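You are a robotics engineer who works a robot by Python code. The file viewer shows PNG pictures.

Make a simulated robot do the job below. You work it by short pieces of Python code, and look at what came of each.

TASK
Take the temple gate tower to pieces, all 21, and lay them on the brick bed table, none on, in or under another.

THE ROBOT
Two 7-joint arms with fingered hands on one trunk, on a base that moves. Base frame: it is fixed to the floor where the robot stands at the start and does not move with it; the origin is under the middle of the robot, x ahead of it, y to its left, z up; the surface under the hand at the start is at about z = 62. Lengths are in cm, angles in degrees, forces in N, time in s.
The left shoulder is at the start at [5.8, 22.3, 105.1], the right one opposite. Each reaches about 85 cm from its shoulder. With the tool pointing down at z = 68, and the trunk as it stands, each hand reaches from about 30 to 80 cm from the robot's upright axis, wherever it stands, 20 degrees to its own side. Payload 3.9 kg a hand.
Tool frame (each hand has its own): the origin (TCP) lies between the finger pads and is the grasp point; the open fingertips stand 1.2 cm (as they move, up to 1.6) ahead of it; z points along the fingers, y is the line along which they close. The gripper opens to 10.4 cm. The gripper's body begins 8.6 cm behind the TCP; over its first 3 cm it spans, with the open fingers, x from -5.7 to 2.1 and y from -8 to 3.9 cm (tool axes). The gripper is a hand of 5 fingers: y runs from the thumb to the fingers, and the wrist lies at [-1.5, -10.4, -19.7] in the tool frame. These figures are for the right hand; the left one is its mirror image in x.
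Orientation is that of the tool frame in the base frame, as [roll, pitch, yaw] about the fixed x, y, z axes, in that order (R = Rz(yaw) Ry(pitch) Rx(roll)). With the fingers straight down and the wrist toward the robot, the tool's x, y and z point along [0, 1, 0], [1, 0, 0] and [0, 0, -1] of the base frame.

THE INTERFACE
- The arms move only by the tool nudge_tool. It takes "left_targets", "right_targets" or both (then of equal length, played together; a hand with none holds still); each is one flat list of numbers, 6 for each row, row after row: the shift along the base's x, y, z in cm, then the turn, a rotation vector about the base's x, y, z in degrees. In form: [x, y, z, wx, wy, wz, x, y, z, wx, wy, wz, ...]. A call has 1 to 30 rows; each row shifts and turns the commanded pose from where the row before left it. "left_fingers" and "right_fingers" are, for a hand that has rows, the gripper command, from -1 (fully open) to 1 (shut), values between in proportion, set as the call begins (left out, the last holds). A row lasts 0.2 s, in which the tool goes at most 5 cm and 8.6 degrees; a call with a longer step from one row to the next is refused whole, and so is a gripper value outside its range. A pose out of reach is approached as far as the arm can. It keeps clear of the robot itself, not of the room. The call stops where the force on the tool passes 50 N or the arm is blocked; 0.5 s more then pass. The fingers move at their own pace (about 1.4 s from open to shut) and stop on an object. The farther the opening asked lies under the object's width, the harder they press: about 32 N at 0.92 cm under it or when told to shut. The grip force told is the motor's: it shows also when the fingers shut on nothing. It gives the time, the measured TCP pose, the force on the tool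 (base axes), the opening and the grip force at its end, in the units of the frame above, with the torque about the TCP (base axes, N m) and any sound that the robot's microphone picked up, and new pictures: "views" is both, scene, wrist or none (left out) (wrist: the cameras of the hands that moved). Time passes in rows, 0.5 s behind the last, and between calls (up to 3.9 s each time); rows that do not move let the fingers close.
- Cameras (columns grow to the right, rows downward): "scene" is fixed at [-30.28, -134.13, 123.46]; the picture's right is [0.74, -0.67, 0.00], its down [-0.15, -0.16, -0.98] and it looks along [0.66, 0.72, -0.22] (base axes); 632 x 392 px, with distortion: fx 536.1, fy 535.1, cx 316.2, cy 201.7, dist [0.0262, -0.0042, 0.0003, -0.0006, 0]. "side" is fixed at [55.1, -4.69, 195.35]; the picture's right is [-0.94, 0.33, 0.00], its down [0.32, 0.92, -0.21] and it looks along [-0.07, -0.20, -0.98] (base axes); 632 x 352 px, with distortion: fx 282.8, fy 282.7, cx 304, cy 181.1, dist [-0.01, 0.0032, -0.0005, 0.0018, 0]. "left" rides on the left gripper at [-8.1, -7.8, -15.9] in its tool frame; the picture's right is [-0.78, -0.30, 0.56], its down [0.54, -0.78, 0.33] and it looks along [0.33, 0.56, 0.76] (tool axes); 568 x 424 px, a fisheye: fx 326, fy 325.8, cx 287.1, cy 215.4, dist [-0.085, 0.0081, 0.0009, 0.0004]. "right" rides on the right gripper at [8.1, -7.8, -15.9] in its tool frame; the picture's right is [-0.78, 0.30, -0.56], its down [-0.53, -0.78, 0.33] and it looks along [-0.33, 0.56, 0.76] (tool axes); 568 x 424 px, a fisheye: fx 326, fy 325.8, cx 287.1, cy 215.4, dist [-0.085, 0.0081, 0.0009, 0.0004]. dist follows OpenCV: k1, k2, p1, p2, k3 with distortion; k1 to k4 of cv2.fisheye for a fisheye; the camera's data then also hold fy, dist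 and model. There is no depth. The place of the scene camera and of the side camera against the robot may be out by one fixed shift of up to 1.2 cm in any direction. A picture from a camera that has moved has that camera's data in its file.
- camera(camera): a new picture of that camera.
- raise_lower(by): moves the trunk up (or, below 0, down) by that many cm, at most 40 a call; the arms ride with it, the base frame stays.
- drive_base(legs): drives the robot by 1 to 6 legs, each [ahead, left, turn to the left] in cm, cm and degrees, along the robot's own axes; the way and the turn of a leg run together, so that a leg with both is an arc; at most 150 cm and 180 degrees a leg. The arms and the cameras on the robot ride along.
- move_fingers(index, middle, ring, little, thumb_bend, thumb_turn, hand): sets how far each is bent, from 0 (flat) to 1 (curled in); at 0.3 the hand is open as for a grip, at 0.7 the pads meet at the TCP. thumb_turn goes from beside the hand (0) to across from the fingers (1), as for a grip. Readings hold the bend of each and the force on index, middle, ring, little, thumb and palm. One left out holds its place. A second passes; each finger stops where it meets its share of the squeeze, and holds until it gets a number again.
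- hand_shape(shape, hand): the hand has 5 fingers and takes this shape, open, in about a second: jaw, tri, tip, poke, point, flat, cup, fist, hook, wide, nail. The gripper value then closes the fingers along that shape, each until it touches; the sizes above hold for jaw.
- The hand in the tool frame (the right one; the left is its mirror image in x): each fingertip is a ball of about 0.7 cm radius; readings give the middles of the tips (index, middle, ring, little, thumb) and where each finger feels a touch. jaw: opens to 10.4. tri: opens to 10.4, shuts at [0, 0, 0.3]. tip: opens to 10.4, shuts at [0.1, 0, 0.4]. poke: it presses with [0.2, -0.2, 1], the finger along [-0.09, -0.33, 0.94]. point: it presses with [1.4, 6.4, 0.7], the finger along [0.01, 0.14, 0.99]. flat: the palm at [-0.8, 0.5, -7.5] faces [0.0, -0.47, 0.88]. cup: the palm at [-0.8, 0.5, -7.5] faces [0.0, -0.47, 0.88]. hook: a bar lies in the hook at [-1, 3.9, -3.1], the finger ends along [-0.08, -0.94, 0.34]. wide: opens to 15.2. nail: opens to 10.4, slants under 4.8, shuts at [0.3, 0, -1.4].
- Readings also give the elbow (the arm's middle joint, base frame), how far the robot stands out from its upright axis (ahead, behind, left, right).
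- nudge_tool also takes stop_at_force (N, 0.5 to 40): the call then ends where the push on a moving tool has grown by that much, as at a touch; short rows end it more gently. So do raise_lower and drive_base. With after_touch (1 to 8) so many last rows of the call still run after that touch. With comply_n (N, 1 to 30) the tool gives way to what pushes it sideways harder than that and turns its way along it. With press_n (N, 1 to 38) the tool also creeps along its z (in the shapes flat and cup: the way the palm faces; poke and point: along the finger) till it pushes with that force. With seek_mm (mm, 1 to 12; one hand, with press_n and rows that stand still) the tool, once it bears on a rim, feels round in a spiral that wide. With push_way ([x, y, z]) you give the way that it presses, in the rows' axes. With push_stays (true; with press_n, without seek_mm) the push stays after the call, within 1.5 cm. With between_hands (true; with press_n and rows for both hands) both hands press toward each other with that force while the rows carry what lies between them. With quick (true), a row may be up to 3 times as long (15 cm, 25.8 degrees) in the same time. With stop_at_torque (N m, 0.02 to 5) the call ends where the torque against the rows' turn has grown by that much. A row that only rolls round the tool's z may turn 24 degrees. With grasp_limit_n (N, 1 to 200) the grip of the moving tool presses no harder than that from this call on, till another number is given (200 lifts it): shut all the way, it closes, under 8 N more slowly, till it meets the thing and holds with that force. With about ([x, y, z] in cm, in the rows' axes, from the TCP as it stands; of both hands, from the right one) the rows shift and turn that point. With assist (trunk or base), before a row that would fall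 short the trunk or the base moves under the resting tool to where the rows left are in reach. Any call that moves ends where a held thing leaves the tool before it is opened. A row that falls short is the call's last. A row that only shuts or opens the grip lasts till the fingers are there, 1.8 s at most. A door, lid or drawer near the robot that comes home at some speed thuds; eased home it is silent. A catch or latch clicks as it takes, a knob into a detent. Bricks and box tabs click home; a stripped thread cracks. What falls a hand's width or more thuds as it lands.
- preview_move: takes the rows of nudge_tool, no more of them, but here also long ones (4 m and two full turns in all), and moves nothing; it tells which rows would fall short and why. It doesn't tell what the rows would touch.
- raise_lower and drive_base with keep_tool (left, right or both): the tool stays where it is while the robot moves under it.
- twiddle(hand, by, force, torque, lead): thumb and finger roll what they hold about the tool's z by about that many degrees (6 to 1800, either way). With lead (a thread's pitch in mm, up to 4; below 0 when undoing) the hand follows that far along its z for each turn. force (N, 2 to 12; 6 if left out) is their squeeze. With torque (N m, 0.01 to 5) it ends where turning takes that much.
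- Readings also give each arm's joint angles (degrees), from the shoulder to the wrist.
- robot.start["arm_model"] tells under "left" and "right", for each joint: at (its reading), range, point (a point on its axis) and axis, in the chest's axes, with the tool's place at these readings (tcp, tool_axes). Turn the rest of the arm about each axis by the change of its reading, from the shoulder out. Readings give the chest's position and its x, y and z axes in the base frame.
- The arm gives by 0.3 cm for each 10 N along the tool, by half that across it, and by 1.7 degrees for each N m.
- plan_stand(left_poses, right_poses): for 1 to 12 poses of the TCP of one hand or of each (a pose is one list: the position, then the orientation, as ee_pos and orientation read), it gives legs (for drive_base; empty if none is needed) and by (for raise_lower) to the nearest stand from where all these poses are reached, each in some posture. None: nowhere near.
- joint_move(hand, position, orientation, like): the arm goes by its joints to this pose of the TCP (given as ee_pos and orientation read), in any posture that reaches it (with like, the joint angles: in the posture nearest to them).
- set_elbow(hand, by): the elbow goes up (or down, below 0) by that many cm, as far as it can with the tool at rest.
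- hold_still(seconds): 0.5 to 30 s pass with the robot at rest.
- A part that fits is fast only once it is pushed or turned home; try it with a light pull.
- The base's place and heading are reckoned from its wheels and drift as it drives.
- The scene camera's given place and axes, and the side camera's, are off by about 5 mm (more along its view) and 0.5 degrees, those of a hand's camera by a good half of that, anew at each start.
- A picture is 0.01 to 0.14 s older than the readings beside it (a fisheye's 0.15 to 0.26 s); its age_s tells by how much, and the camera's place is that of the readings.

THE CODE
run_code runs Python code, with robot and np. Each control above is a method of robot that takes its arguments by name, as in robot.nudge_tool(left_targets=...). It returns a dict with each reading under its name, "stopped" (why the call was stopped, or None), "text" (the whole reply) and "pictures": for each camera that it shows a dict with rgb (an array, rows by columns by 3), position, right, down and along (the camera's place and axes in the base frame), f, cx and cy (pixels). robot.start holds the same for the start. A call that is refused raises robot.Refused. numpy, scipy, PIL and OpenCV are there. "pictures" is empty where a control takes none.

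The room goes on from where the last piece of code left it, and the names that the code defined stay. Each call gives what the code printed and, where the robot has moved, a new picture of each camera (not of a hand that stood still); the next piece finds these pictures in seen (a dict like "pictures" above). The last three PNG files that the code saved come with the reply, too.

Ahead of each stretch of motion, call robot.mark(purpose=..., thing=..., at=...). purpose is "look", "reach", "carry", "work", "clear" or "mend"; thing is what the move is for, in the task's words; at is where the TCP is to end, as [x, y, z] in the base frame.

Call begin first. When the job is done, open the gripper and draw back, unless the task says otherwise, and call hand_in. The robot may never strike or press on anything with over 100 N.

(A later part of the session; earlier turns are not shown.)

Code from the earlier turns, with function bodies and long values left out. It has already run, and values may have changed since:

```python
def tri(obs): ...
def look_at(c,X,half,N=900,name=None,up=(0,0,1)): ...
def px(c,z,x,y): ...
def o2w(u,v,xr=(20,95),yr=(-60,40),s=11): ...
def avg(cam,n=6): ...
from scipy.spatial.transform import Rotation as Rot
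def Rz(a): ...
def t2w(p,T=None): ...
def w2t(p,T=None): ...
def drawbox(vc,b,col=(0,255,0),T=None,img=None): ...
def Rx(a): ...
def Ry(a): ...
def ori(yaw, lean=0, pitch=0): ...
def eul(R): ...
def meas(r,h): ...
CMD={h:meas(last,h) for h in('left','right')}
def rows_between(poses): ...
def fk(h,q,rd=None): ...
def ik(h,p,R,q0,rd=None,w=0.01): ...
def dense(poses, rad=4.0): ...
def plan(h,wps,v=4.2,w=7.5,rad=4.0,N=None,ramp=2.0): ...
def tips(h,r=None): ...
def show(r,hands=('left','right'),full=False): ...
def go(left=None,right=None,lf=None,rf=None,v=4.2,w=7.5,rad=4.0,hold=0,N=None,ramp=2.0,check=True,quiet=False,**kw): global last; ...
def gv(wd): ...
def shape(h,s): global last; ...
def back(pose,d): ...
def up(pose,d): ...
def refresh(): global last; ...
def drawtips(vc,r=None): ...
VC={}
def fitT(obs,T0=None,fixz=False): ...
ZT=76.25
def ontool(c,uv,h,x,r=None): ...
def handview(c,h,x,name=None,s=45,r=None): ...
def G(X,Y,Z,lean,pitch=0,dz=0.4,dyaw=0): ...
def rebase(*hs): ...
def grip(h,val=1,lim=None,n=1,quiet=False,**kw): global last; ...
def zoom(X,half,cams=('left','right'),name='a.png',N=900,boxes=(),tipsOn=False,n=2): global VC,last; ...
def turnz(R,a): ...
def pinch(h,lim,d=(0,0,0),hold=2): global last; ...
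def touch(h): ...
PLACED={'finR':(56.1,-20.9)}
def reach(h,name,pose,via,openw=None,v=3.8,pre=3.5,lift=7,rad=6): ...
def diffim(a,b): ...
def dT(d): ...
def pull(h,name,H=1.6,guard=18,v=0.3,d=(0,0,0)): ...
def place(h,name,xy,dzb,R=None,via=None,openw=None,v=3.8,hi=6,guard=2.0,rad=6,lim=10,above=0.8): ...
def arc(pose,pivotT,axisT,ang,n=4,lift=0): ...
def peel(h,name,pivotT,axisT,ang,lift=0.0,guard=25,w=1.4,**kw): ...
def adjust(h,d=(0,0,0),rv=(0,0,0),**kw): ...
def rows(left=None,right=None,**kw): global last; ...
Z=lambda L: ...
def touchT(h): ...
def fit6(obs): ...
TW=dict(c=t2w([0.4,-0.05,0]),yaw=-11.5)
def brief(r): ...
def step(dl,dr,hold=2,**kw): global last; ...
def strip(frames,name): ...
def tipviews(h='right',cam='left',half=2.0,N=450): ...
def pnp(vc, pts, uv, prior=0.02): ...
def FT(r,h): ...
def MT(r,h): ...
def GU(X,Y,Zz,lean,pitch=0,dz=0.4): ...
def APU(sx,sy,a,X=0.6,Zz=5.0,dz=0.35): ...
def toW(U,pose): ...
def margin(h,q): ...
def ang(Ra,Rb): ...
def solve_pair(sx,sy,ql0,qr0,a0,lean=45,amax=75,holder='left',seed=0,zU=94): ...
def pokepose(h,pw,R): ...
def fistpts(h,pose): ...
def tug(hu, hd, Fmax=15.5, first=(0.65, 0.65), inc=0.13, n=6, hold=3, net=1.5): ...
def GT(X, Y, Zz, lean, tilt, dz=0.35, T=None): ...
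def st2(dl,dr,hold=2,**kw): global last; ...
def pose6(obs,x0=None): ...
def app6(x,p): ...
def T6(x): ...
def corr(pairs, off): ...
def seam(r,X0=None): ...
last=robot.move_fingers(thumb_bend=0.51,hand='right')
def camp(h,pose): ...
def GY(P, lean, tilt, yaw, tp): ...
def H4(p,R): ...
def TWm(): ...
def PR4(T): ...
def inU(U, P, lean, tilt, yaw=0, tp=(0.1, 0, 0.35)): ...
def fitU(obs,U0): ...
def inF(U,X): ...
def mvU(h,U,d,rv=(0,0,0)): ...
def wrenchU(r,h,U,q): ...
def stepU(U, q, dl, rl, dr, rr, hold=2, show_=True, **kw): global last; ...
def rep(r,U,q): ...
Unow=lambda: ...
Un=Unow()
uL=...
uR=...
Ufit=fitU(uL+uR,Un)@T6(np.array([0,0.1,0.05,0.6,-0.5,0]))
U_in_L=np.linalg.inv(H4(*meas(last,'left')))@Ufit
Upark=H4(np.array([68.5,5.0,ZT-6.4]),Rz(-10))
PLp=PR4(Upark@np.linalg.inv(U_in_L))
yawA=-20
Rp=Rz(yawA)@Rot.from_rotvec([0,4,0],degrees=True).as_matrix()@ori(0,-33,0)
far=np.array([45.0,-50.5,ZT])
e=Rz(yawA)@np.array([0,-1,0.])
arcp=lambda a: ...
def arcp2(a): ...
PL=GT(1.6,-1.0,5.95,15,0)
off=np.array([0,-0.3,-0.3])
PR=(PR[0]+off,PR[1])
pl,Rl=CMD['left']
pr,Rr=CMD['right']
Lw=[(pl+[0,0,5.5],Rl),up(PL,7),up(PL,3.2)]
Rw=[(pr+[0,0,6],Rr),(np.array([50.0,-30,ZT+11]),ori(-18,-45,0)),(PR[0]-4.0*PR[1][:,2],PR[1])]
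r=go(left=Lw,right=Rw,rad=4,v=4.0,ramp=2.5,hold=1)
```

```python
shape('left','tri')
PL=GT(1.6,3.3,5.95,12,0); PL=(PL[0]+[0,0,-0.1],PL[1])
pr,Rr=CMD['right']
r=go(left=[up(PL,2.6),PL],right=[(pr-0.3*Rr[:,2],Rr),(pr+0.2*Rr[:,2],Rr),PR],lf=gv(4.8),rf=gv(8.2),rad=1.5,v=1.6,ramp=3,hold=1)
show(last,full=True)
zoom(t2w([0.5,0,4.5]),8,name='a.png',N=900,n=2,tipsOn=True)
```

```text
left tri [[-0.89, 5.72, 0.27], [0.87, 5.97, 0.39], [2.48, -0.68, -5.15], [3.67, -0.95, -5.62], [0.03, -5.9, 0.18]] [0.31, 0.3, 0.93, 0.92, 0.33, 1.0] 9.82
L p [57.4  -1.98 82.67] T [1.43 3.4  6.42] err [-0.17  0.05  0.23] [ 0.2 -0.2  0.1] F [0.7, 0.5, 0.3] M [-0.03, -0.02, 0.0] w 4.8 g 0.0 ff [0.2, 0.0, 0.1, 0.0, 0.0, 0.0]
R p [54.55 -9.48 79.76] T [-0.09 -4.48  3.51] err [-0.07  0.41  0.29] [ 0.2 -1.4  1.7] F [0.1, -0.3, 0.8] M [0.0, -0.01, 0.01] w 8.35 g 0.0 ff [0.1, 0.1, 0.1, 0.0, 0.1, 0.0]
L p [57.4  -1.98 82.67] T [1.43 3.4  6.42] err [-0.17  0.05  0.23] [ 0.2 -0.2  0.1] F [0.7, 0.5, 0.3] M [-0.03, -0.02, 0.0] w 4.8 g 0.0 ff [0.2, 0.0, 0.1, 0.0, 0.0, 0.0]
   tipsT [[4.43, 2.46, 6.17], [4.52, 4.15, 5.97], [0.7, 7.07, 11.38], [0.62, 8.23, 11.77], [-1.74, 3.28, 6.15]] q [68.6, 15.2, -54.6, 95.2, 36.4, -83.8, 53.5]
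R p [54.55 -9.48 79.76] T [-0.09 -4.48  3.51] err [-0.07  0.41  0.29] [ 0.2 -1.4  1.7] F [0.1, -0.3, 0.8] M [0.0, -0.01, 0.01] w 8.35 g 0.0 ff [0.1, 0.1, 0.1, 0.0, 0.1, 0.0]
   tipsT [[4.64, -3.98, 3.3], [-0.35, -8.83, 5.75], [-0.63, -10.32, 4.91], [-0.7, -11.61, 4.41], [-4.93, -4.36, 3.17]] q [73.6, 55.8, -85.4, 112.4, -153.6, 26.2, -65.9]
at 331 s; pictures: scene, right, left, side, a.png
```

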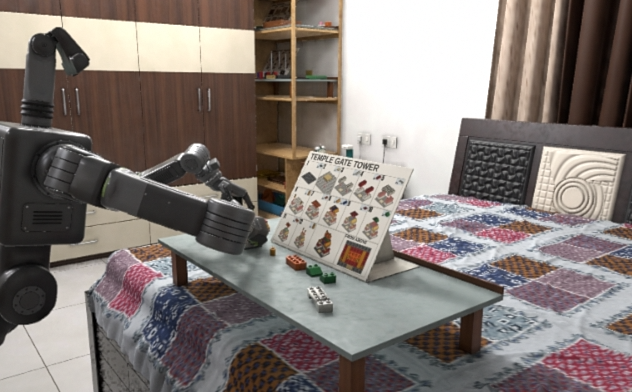

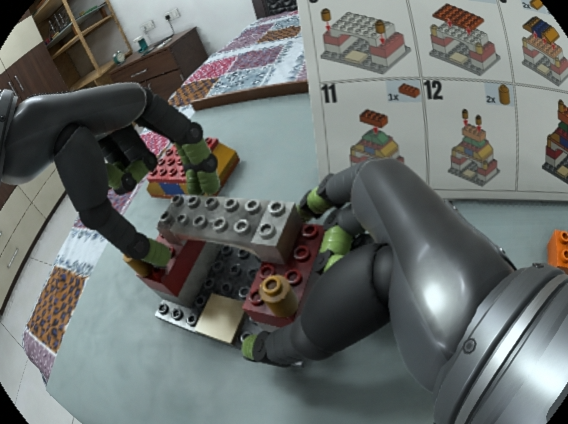

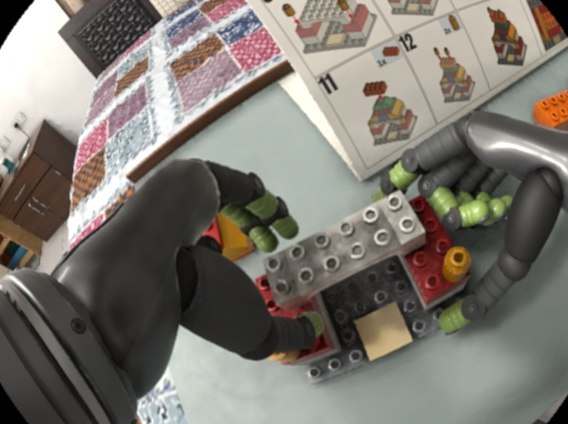

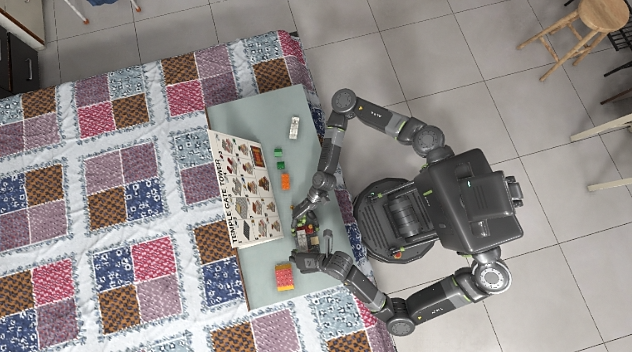

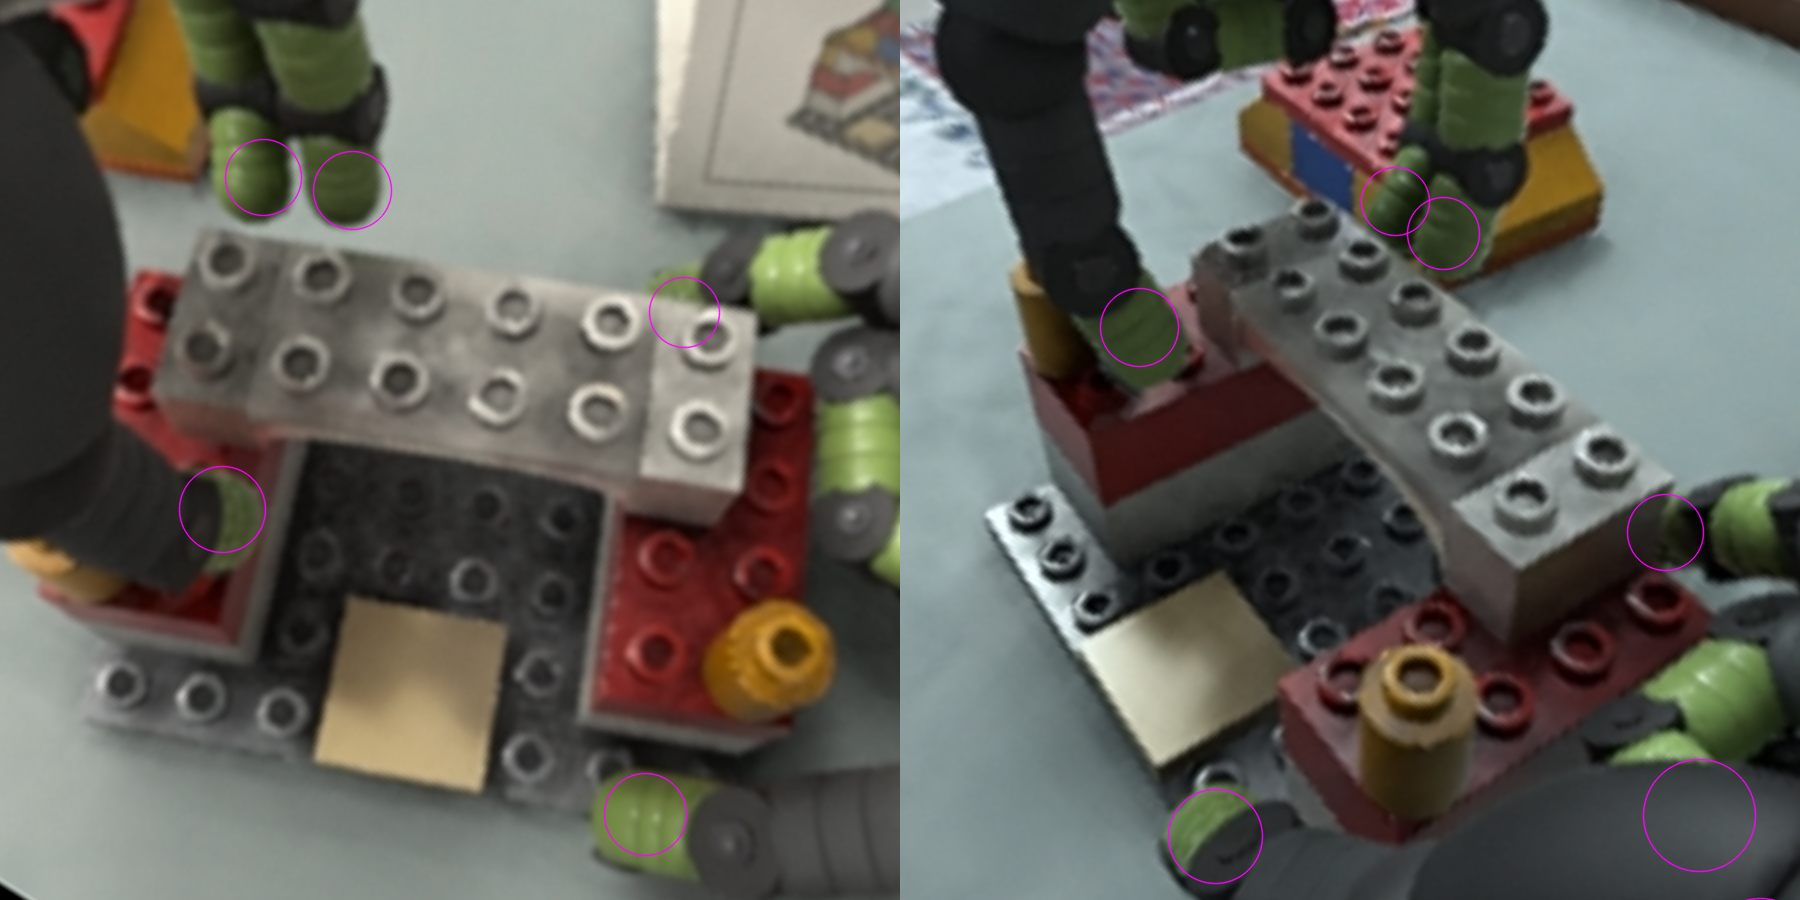

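```python
robot.mark(purpose='work',thing='front arch',at=[float(x) for x in CMD['left'][0]+[0,0,1]])
r=st2((0.25,0.25,-0.3),(0.1,-0.15,0),hold=5,left_fingers=1.0,right_fingers=1.0,grasp_limit_n=28)
print(touchT('left'),touchT('right'))
T_=TWm(); q=[3.2,0,4.48]
r=stepU(T_,q,(0,0,0.1),(0,3,0),(0,0,-0.55),(0,0,0),hold=1); W=rep(r,T_,q)
for k in range(3):
    r=stepU(T_,q,(0,0,0.05),(0,4,0),(0,0,-0.05),(0,0,0),hold=1); W=rep(r,T_,q)
    if r['stopped'] or (k>0 and W[1][1]<7): break
zoom(t2w([0.5,0,4.5]),8,name='a.png',N=900,n=2)
```

```text
t 333.0   | L F [-0.2 -0.3  1.3] M [-2. 13.  9.] ff [13.3, 12.3, 0.0, 0.0, 26.2] | R F [ 0.2  0.1 -0.1] M [  1.   3. -10.] ff 24.6 25.0
      Li [3.7  2.58 5.88] Lm [3.76 4.45 5.55] Lt [-0.77  3.46  5.69] Ri [ 3.51 -4.21  3.56] Rt [-3.64 -4.55  3.39]
[array([3.41, 2.58, 5.9 ]), array([3.3 , 4.35, 5.7 ]), None, None, array([-1.17,  3.81,  5.  ])] [array([ 3.15, -4.15,  3.46]), None, None, None, array([-3.23, -4.6 ,  3.41])]
t 333.9   | L [-2.   0.4  2.7] [12. 16. -5.] [13.3, 13.9, 0.1, 0.0, 24.6] | R [ 2.4  0.6 -8.7] [ 38. -27.   2.] 26.7 28.3 w 5.09
     Ltips [[3.74, 2.73, 5.63], [-0.78, 3.61, 5.76]] Rtips [[3.53, -4.18, 3.18], [-3.61, -4.31, 3.19]]
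t 335.1 pop, pop  | L [-2.  -0.4  0.2] [-2. 15.  1.] [15.5, 14.7, 0.0, 0.0, 27.7] | R [ 2.3 -0.3 -8. ] [ 34. -21.   6.] 26.2 29.0 w 5.11
     Ltips [[3.92, 2.59, 5.82], [-0.01, 3.63, 6.17]] Rtips [[3.49, -4.26, 3.21], [-3.65, -4.37, 3.22]]
t 335.8   | L [-2.3 -1.4  1.6] [7. 0. 3.] [15.2, 14.3, 0.0, 0.0, 27.0] | R [ 2.4 -0.2 -8.1] [ 37. -26.   5.] 26.4 28.9 w 5.11
     Ltips [[3.9, 2.43, 5.91], [0.01, 3.47, 6.54]] Rtips [[3.5, -4.31, 3.24], [-3.64, -4.42, 3.25]]
at 336 s; pictures: scene, right, left, side, a.png
```

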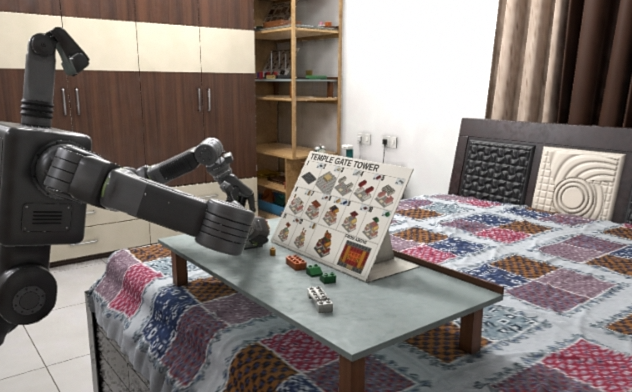

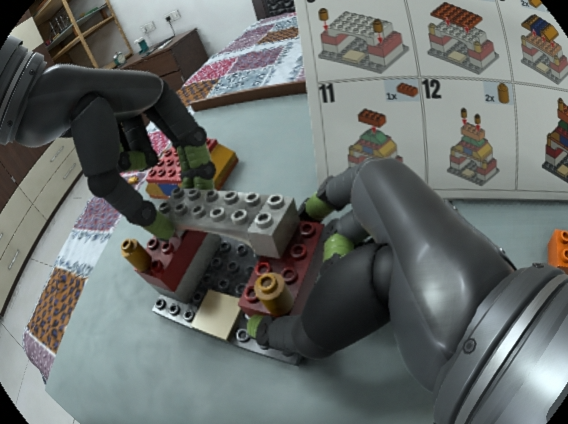

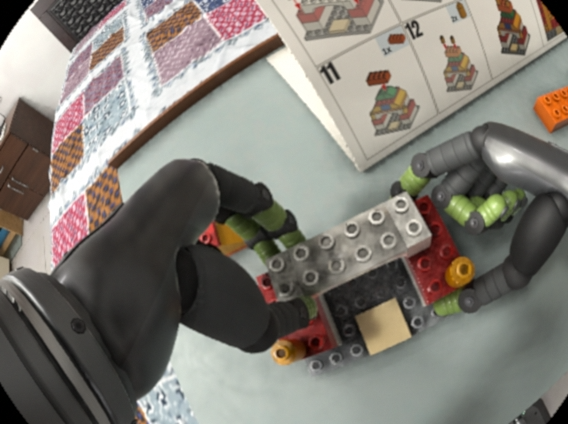

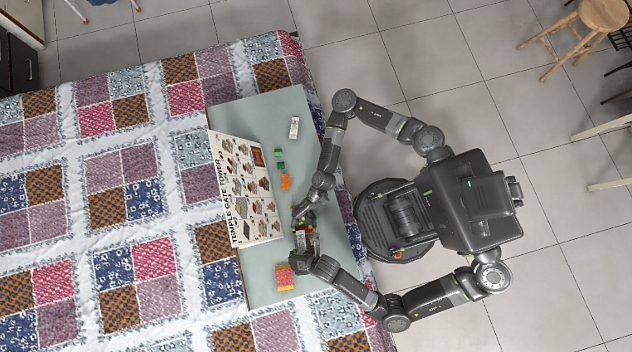

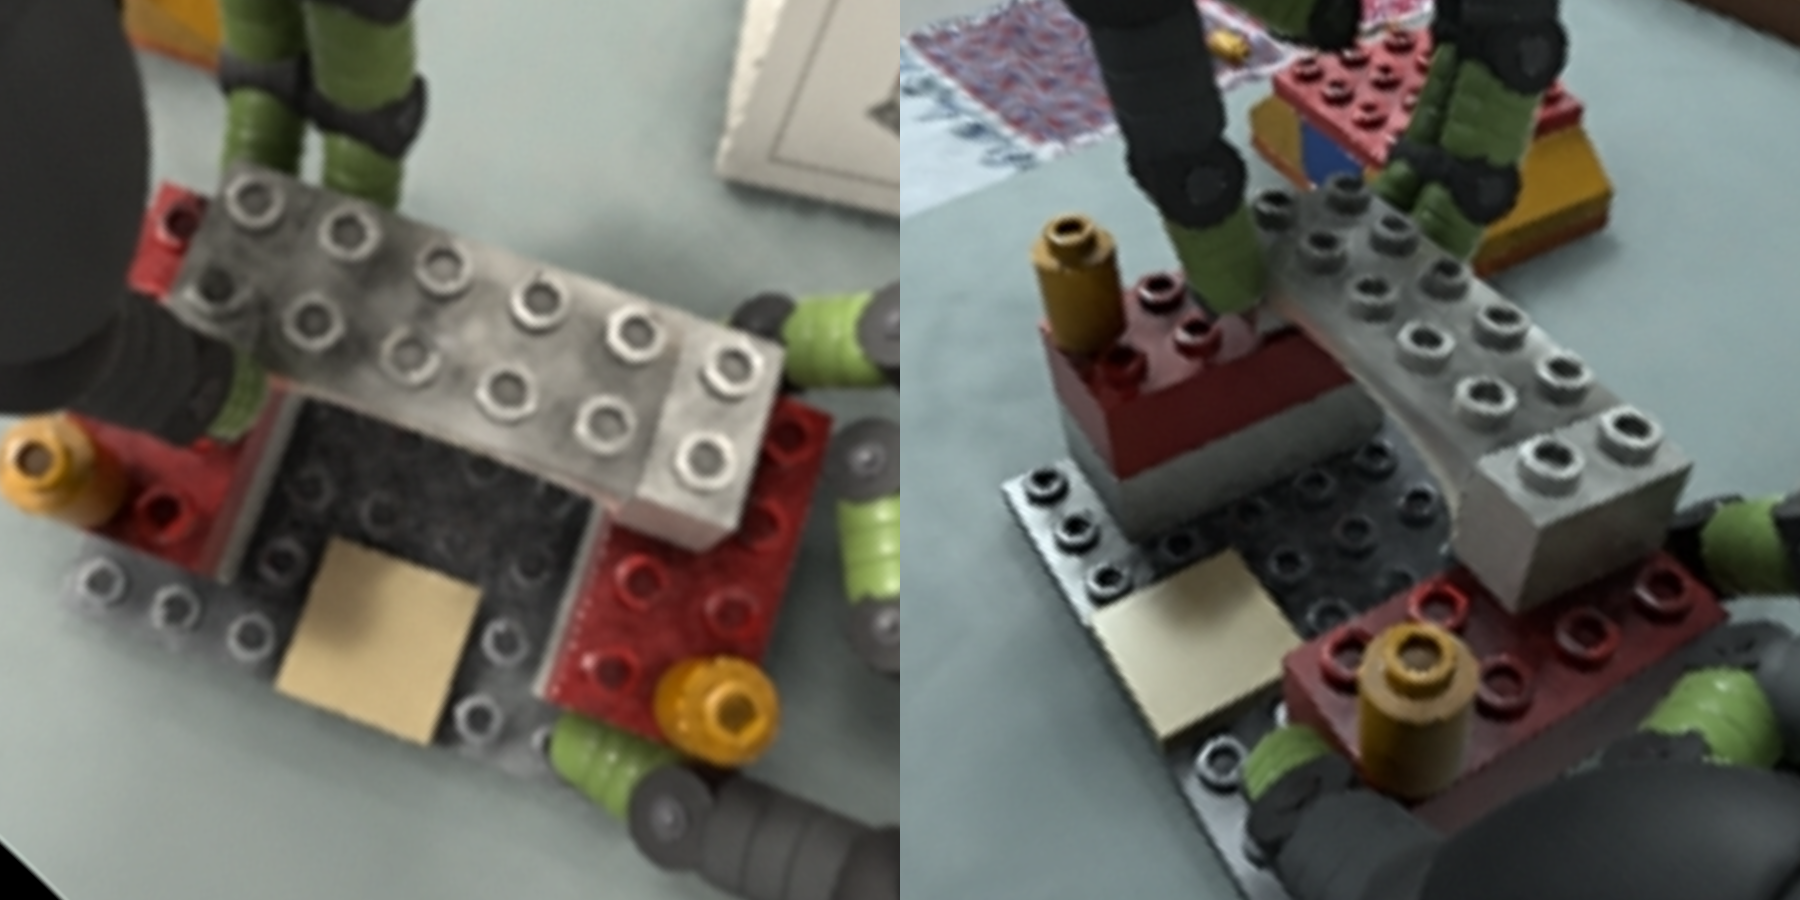

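```python
pl,Rl=CMD['left']
robot.mark(purpose='carry',thing='front arch',at=[77.3,7.0,ZT+1.7])
Rlev=Rot.from_rotvec(dT([0,-8.5,0]),degrees=True).as_matrix()@Rl
r=go(left=[(pl+[0,0,1.2],Rl),(pl+[1.5,0.5,4.0],Rlev)],rad=1,v=2.0,hold=0,lf=1.0,grasp_limit_n=14)
show(last,full=True)
p,R=meas(last,'left')
zoom(p+dT([0,-3,-0.5]),7,name='a.png',N=800,n=2)
```

```text
L p [59.64 -1.52 86.73] T [ 3.55  4.24 10.48] err [-0.03 -0.13  0.14] [ 0.1 -0.2 -0.3] F [0.9, 0.4, 0.1] M [0.01, -0.03, -0.04] w 2.27 g 14.2 ff [8.1, 7.5, 0.1, 0.1, 15.6, 0.0]
L p [59.64 -1.52 86.73] T [ 3.55  4.24 10.48] err [-0.03 -0.13  0.14] [ 0.1 -0.2 -0.3] F [0.9, 0.4, 0.1] M [0.01, -0.03, -0.04] w 2.27 g 14.2 ff [8.1, 7.5, 0.1, 0.1, 15.6, 0.0]
   tipsT [[5.4, 3.33, 10.22], [5.42, 5.13, 9.81], [3.4, 8.0, 16.57], [3.3, 9.27, 16.65], [1.33, 4.09, 10.22]] q [75.4, 13.4, -52.5, 88.2, 42.9, -86.4, 49.6]
R p [54.64 -9.72 79.67] T [ 0.04 -4.7   3.42] err [-0.06  0.33  0.85] [ 0.4 -1.5  1.6] F [-1.6, 0.2, 7.3] M [0.04, 0.09, 0.05] w 5.08 g 27.8 ff [27.0, 0.0, 0.0, 0.1, 28.6, 0.1]
   tipsT [[3.58, -4.35, 3.18], [-0.26, -10.0, 6.23], [-0.21, -11.47, 5.44], [-0.42, -12.58, 4.84], [-3.59, -4.51, 3.12]] q [73.5, 55.9, -85.3, 111.9, -153.3, 25.6, -66.1]
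at 338 s; pictures: scene, left, side, a.png
```

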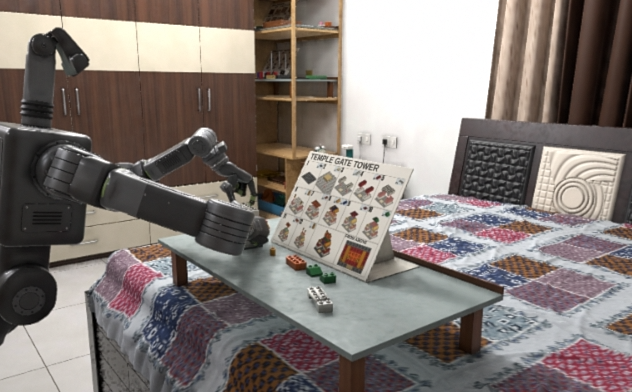

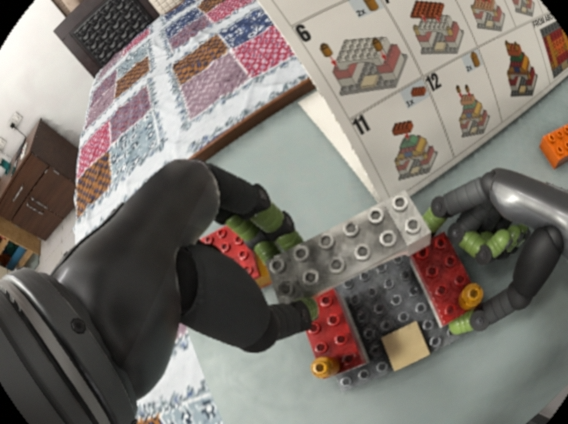

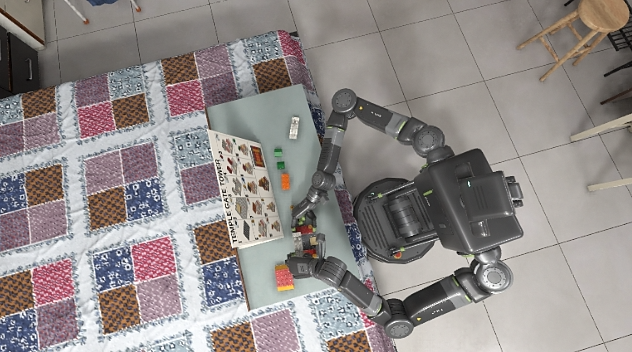

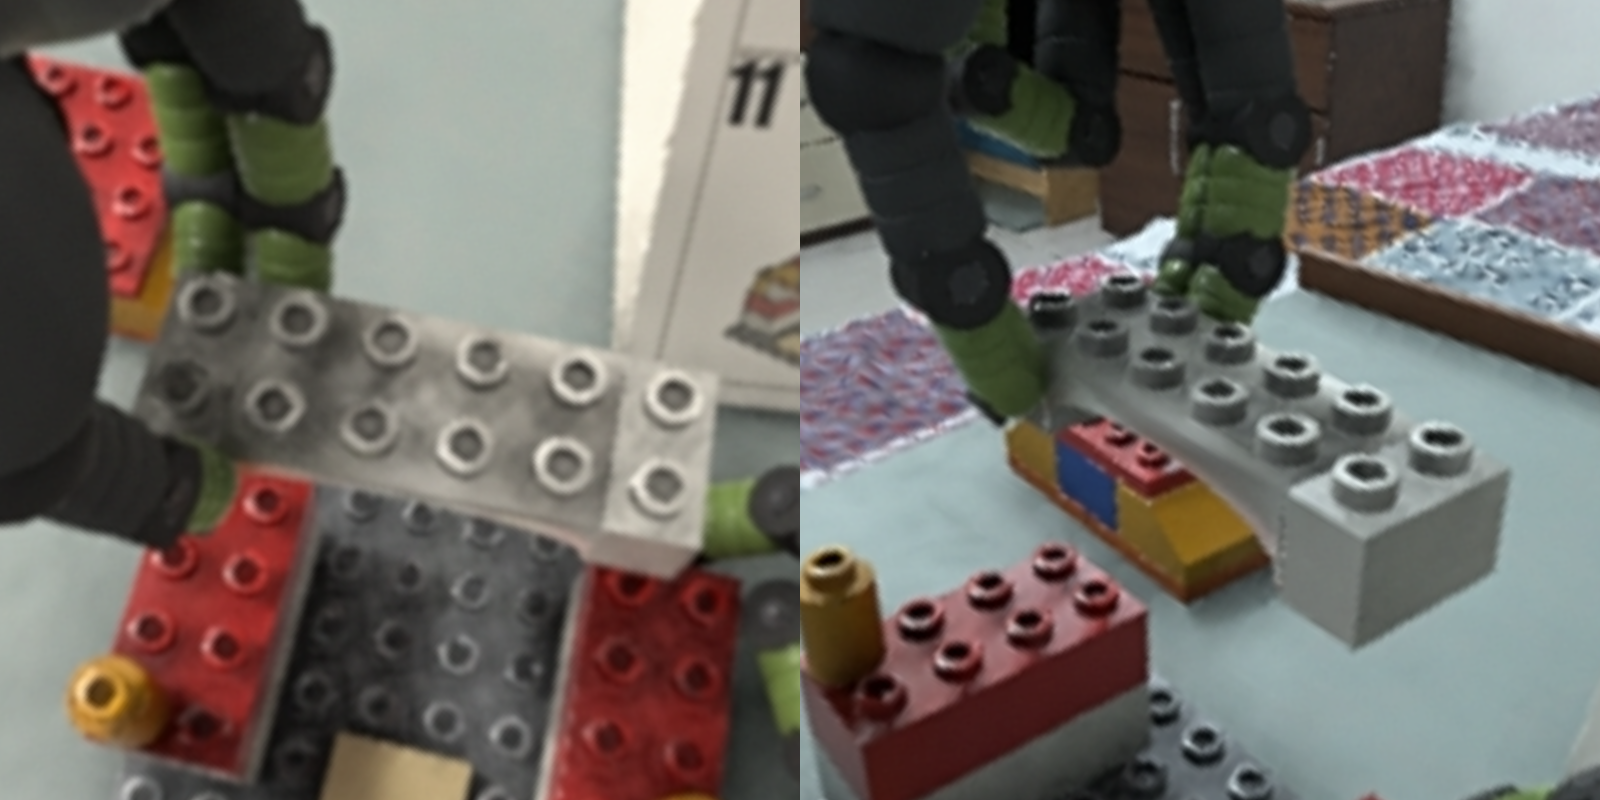

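```python
L_,R_=VC['left'],VC['right']
ob=[(L_,[-0.8,-4,2.35],(660,486)),(L_,[0.8,-4,2.35],(676,396)),(L_,[-0.8,2.4,2.35],(272,402)),(L_,[0.8,4,2.35],(205,297)),(L_,[-0.8,-0.8,2.35],(467,445)),
(R_,[-0.8,-4,2.35],(566,470)),(R_,[0.8,-4,2.35],(641,437)),(R_,[0.8,4,2.35],(324,283)),(R_,[-0.8,4,2.35],(251,302)),(R_,[-1.6,-4.8,0],(556,650)),(R_,[1.6,-4.8,0],(695,571)),(R_,[-1.6,-4.8,1.92],(562,538))]
A=fitU(ob,H4(p+dT([0,-3.5,-1.7]),Rz(TW['yaw']))); print(inF(A,tips('left'))[[0,1,4]].round(2))
def lay(h,name,A,xy,yaw,via=(),hi=5,openw=None,dz=-0.1,v=4.0,other=None,**kw):
    # A: pose of the held part now (origin in the middle of its underside); lay it flat at xy
    P=PR4(H4(np.array([xy[0],xy[1],ZT]),Rz(yaw))@np.linalg.inv(np.linalg.inv(H4(*meas(last,h)))@A))
    robot.mark(purpose='carry',thing=name,at=[float(x) for x in P[0]])
    r=go(**{h:list(via)+[up(P,hi),up(P,0.75)]},rad=4,v=v,ramp=2.5,quiet=True,**kw)
    if r['stopped']: raise RuntimeError('stopped')
    e=meas(r,h)[0]-CMD[h][0]
    r=go(**{h:[up(P,dz-e[2])]},N=3,hold=1,quiet=True)
    print(name,'F',r[h+'_wrist_force'],'dz',round(meas(r,h)[0][2]-P[0][2],2)); PLACED[name]=tuple(xy)
    if openw and r[h+'_wrist_force'][2]>0.2:
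        robot.mark(purpose='clear',thing=name,at=[float(x) for x in CMD[h][0]+[0,0,5]])
        grip(h,gv(openw),quiet=True); return True
    return False
ok=lay('left','front arch',A,(77.3,3.0),-8,via=[(np.array([69.0,4.5,ZT+9.5]),CMD['left'][1])],hi=6,openw=4.6)
print(ok); show(last,('left',),True)
```

```text
d [-0.02 -0.05 -0.2  -0.07 -0.13 -0.13] rms 4.3
[[ 1.86  2.64  1.63]
 [ 1.88  4.45  1.23]
 [-2.21  3.39  1.65]]
PREVIEW left hand would fall short: row 7, 8 (row 7: the arm is stretched; short by 0.7 cm and 0.0 degrees; the last pose is in reach with the trunk moved by -15.0 cm; with assist the robot looks for a place from which the rows are in reach)
left fingertips at the last pose, as now bent (base frame): [[79.5, 5.3, 78.7], [79.7, 7.0, 78.3], [78.1, 10.2, 84.9], [78.1, 11.5, 85.1], [75.5, 6.6, 78.8]]
Traceback (most recent call last):
  File "code175", line 18, in <module>
    ok=lay('left','front arch',A,(77.3,3.0),-8,via=[(np.array([69.0,4.5,ZT+9.5]),CMD['left'][1])],hi=6,openw=4.6)
  File "code175", line 9, in lay
    r=go(**{h:list(via)+[up(P,hi),up(P,0.75)]},rad=4,v=v,ramp=2.5,quiet=True,**kw)
  File "code8", line 51, in go
    if 'every row is in reach' not in pv['text']: print('PREVIEW',pv['text']); raise RuntimeError('not in reach')
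                                                                               ^^^^^^^^^^^^^^^^^^^^^^^^^^^^^^^^^^
RuntimeError: not in reach
at 338 s; pictures: scene, side
```

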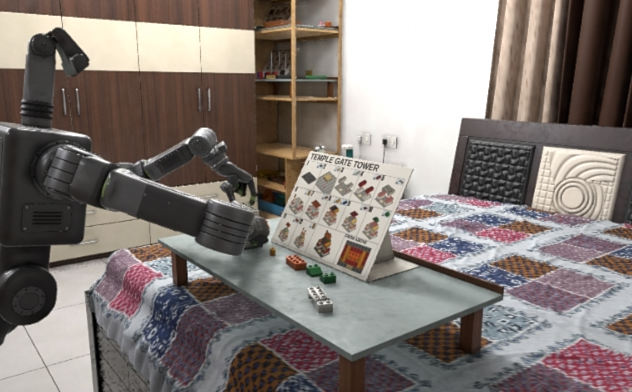

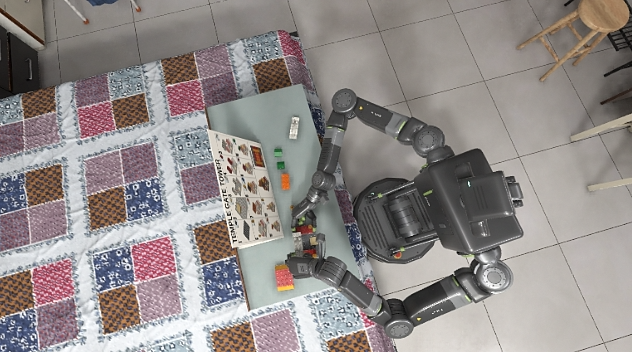

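```python
ok=lay('left','front arch',A,(43.8,6.3),-8,via=[(np.array([52.0,5.5,ZT+11.0]),CMD['left'][1])],hi=6,openw=4.8)
print(ok); show(last,('left',),True)
if ok:
    PL=GT(-2.4,5.55,6.0,5,0); PL=(PL[0]+[0.1,0,-0.15],PL[1])
    r=reach('left','left lamp',up(PL,1.5),[],openw=3.6,lift=5,pre=2.5)
    zoom(t2w([-2.4,5.6,6]),4.5,name='a.png',N=800,n=2,tipsOn=True,boxes=['lampL'])
```

```text
front arch F [0.4, 0.1, -0.6] dz -0.01
False
L p [44.09  9.89 78.14] T [-13.73  12.8    1.89] err [-0.22  0.08  0.1 ] [ 0.1 -0.2 -0.2] F [0.4, 0.1, -0.6] M [-0.01, 0.01, 0.0] w 2.15 g 13.8 ff [7.8, 7.5, 0.1, 0.0, 15.4, 0.0]
   tipsT [[-11.93, 11.81, 1.55], [-11.89, 13.76, 1.23], [-14.01, 16.54, 7.99], [-14.15, 17.8, 8.08], [-15.9, 12.7, 1.62]] q [50.1, 40.3, -49.1, 128.9, 37.9, -86.8, 60.6]
at 341 s; pictures: scene, left, side
```

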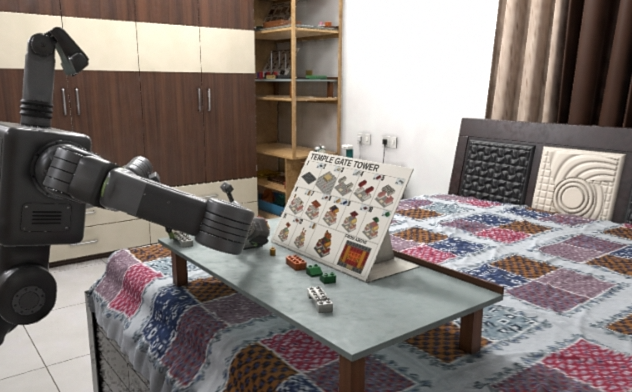

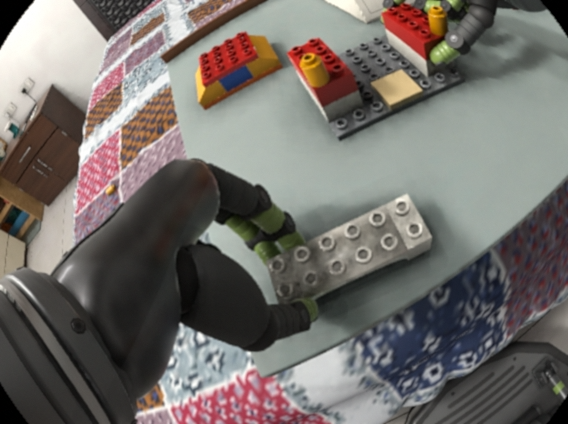

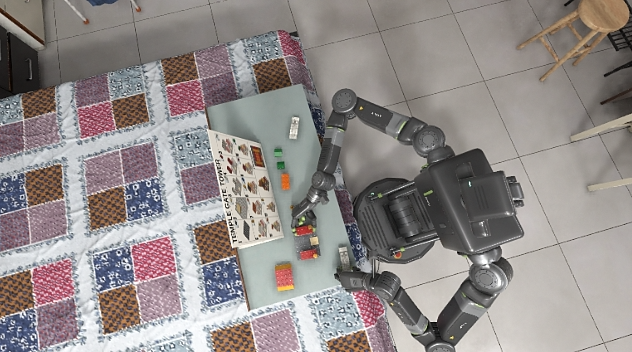

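```python
r=go(left=[up(CMD['left'],-0.2)],N=1,hold=1,quiet=True); print(r['left_wrist_force'])
robot.mark(purpose='clear',thing='front arch',at=[float(x) for x in CMD['left'][0]+[0,0,5]])
grip('left',gv(4.8),quiet=True)
PL=GT(-2.4,5.55,6.0,5,0); PL=(PL[0]+[0.1,0,-0.15],PL[1])
robot.mark(purpose='reach',thing='left lamp',at=[float(x) for x in PL[0]])
p,R=CMD['left']
r=go(left=[(p+[0,0,6.5],R),up(PL,4.5),up(PL,1.2)],rad=3,v=3.8,ramp=2.5,hold=1)
show(last,('left',),True)
zoom(t2w([-2.4,5.6,6]),4.5,name='a.png',N=800,n=2,tipsOn=True,boxes=['lampL'])
```

```text
[0.4, 0.1, -0.3]
L p [54.    0.52 83.83] T [-2.35  5.28  7.58] err [-0.11 -0.31  0.18] [-0.  -0.1 -0.1] F [0.9, 0.0, -0.7] M [0.0, 0.02, -0.01] w 4.9 g 0.0 ff [0.0, 0.0, 0.0, 0.0, 0.0, 0.0]
L p [54.    0.52 83.83] T [-2.35  5.28  7.58] err [-0.11 -0.31  0.18] [-0.  -0.1 -0.1] F [0.9, 0.0, -0.7] M [0.0, 0.02, -0.01] w 4.9 g 0.0 ff [0.0, 0.0, 0.0, 0.0, 0.0, 0.0]
   tipsT [[0.82, 4.33, 7.26], [0.8, 6.07, 7.04], [-3.08, 8.25, 12.86], [-3.23, 9.47, 13.41], [-5.51, 5.23, 7.34]] q [70.4, 18.4, -56.8, 104.6, 35.8, -93.1, 55.6]
at 346 s; pictures: scene, left, side, a.png
```

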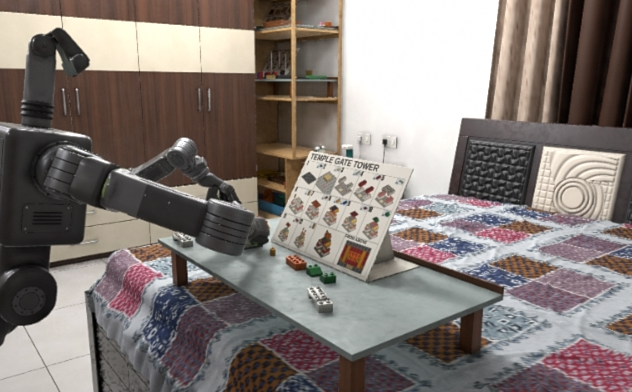

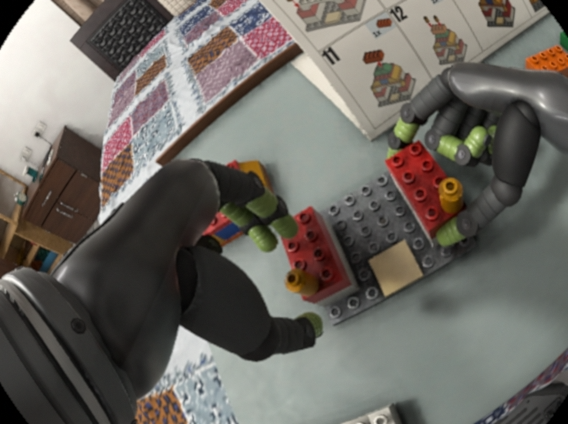

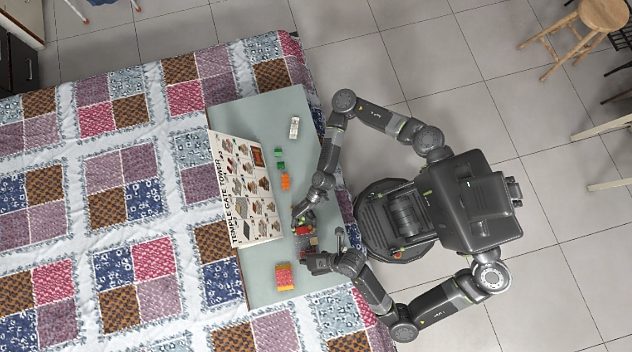

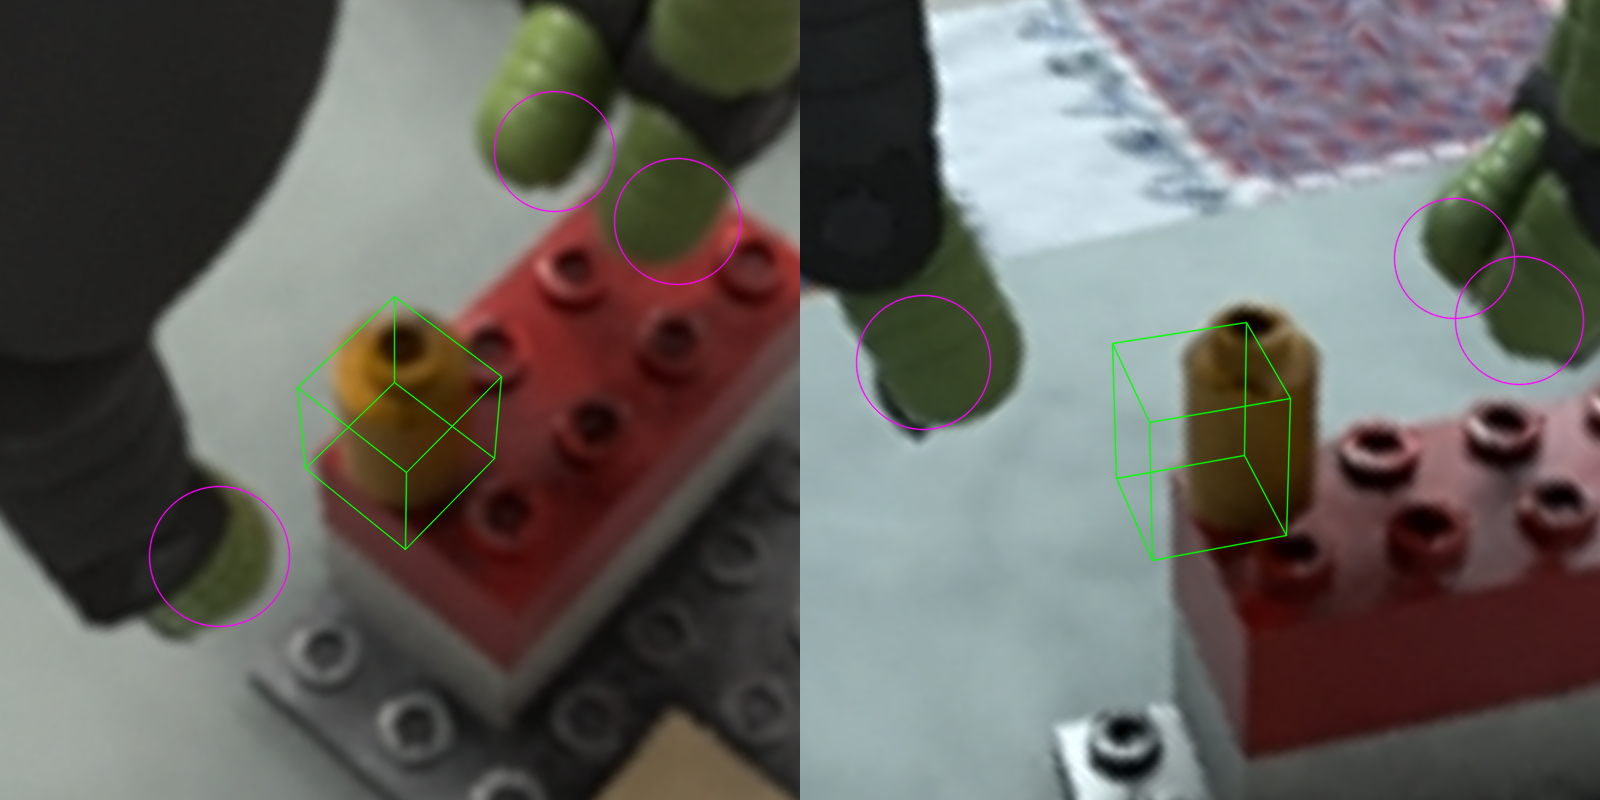

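```python
X=tri([(VC['left'],(400,345)),(VC['right'],(450,322))]); print(X); X=X[0] if isinstance(X,tuple) else X
lp=w2t(X); print(lp)
t_=w2t(tips('left')); mid=((t_[0]+t_[1])/2+t_[4])/2
d=np.array([lp[0]-0.1-mid[0],lp[1]-0.05-mid[1],6.0-mid[2]]); print(d)
r=go(left=[(CMD['left'][0]+dT(d),CMD['left'][1])],lf=gv(3.0),N=3,hold=1,quiet=True)
print(w2t(tips('left'))[[0,1,4]])
pinch('left',8,hold=5)
zoom(t2w([-2.4,5.6,6]),3.5,name='a.png',N=800,n=2)
```

```text
(array([54.5 ,  0.99, 82.94]), [array([ 12. , -15.3]), array([-16.9,   9.2])])
[-1.94  5.82  6.69]
[ 0.31  0.56 -1.24]
[[-0.12  4.95  6.06]
 [-0.09  6.78  5.93]
 [-3.92  5.84  6.08]]
L p [54.38  1.08 82.52] T [-2.08  5.89  6.27] err [-0.13 -0.25  0.12] [-0.1 -0.2 -0.1] F [1.5, -0.1, 1.3] M [0.0, -0.01, 0.03] w 0.4 g 6.3 ff [6.7, 1.4, 0.0, 0.1, 5.1, 0.1]
   tipsT [[-1.02, 4.94, 5.91], [-1.72, 6.82, 5.87], [-2.8, 8.91, 12.29], [-2.68, 10.01, 12.83], [-3.44, 5.84, 5.99]] q [69.0, 19.4, -57.1, 104.1, 35.0, -91.1, 55.0]
   touchT [[-1.24, 5.15, 5.78], [-1.83, 6.11, 5.97], None, None, [-2.84, 5.79, 5.87]] t 349.3
at 349 s; pictures: scene, left, side, a.png
```

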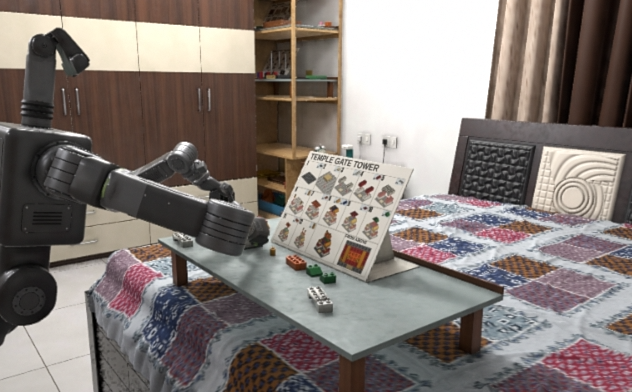

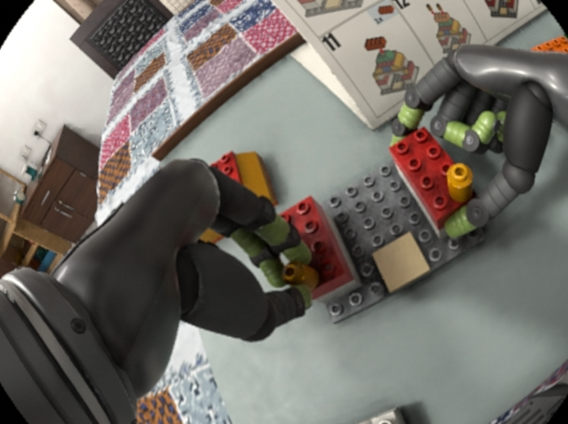

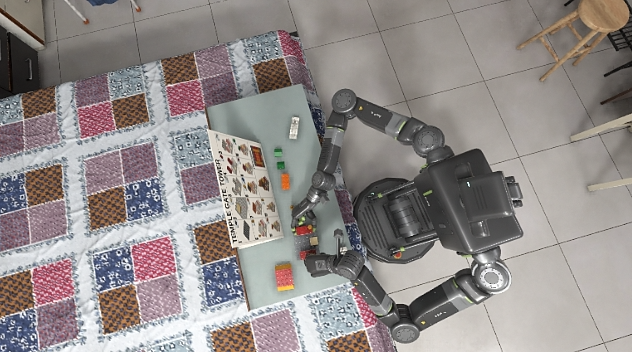

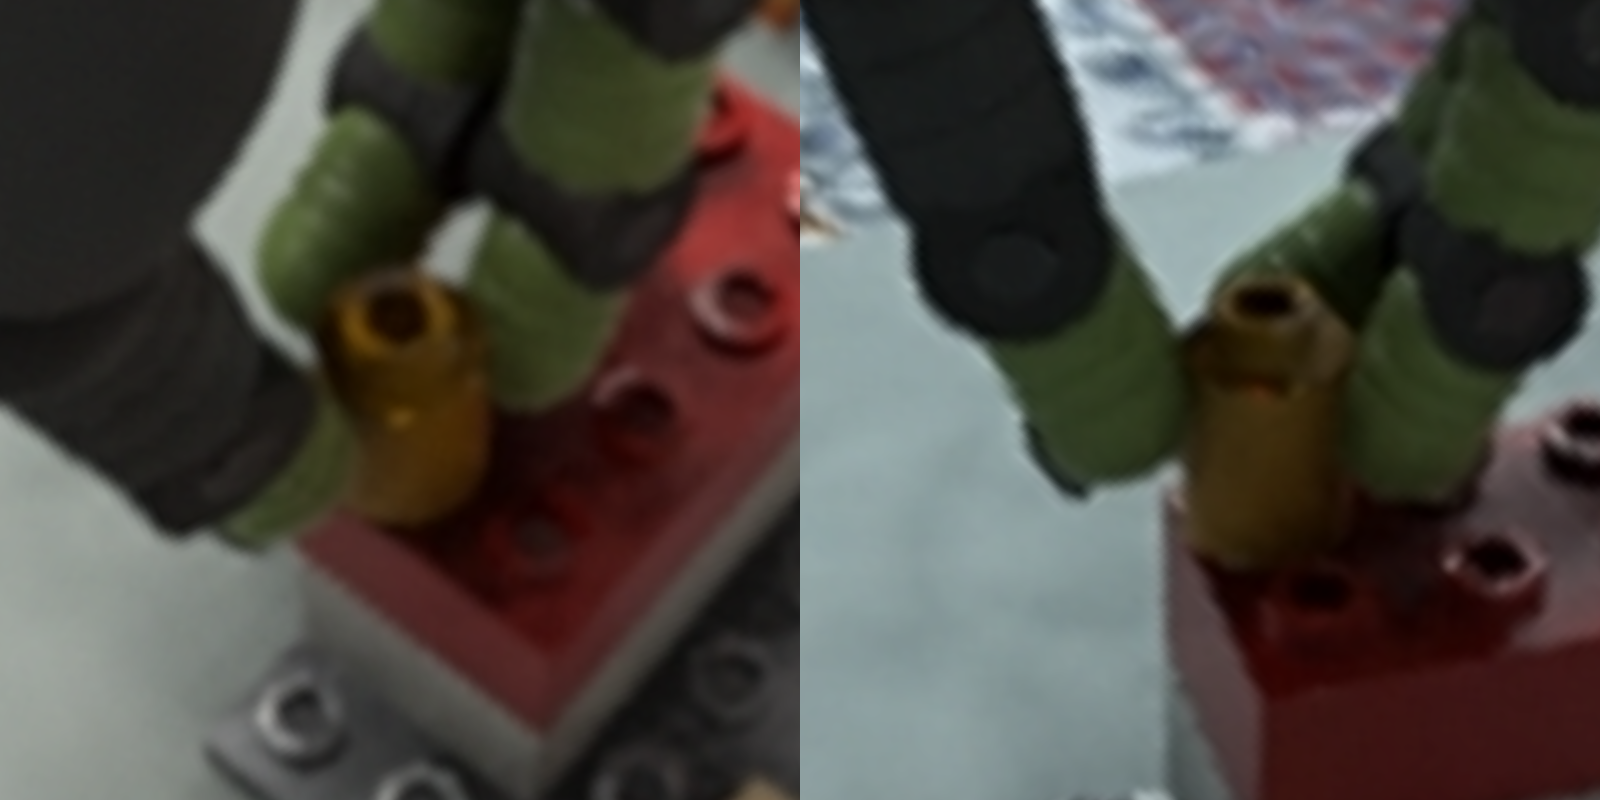

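```python
robot.mark(purpose='work',thing='left lamp',at=[float(x) for x in CMD['left'][0]+[0,0,1.5]])
def tiltoff(h,piv,rv,d,N=4,hold=1,**kw):
    p,R=CMD[h]; pm=meas(last,h)[0]; rot=Rot.from_rotvec(dT(rv),degrees=True); pw=t2w(piv)
    return go(**{h:[(p+rot.apply(pm-pw)-(pm-pw)+dT(d),rot.as_matrix()@R)]},N=N,hold=hold,**kw)
r=tiltoff('left',[-1.4,5.6,4.48],[0,12,0],[0.2,-0.05,0.3])
print(w2t(tips('left'))[[0,1,4]],touchT('left'))
zoom(t2w([-2.4,5.6,6]),3.5,name='a.png',N=800,n=2)
```

```text
heard pop
L p [54.78  1.1  82.8 ] T [-1.68  5.98  6.55] err [-0.3  -0.08 -0.01] [ 0.3  0.  -0.2] F [-0.8, 1.0, -1.1] M [-0.02, -0.04, -0.01] w 0.33 g 5.5 ff [7.6, 0.7, 0.1, 0.0, 6.3, 0.1]
[[-0.82  4.91  5.98]
 [-1.32  6.92  6.18]
 [-3.1   6.1   6.52]] [array([-1.1 ,  5.12,  5.81]), array([-1.52,  6.16,  6.16]), None, None, array([-2.51,  5.84,  6.46])]
at 351 s; pictures: scene, left, side, a.png
```

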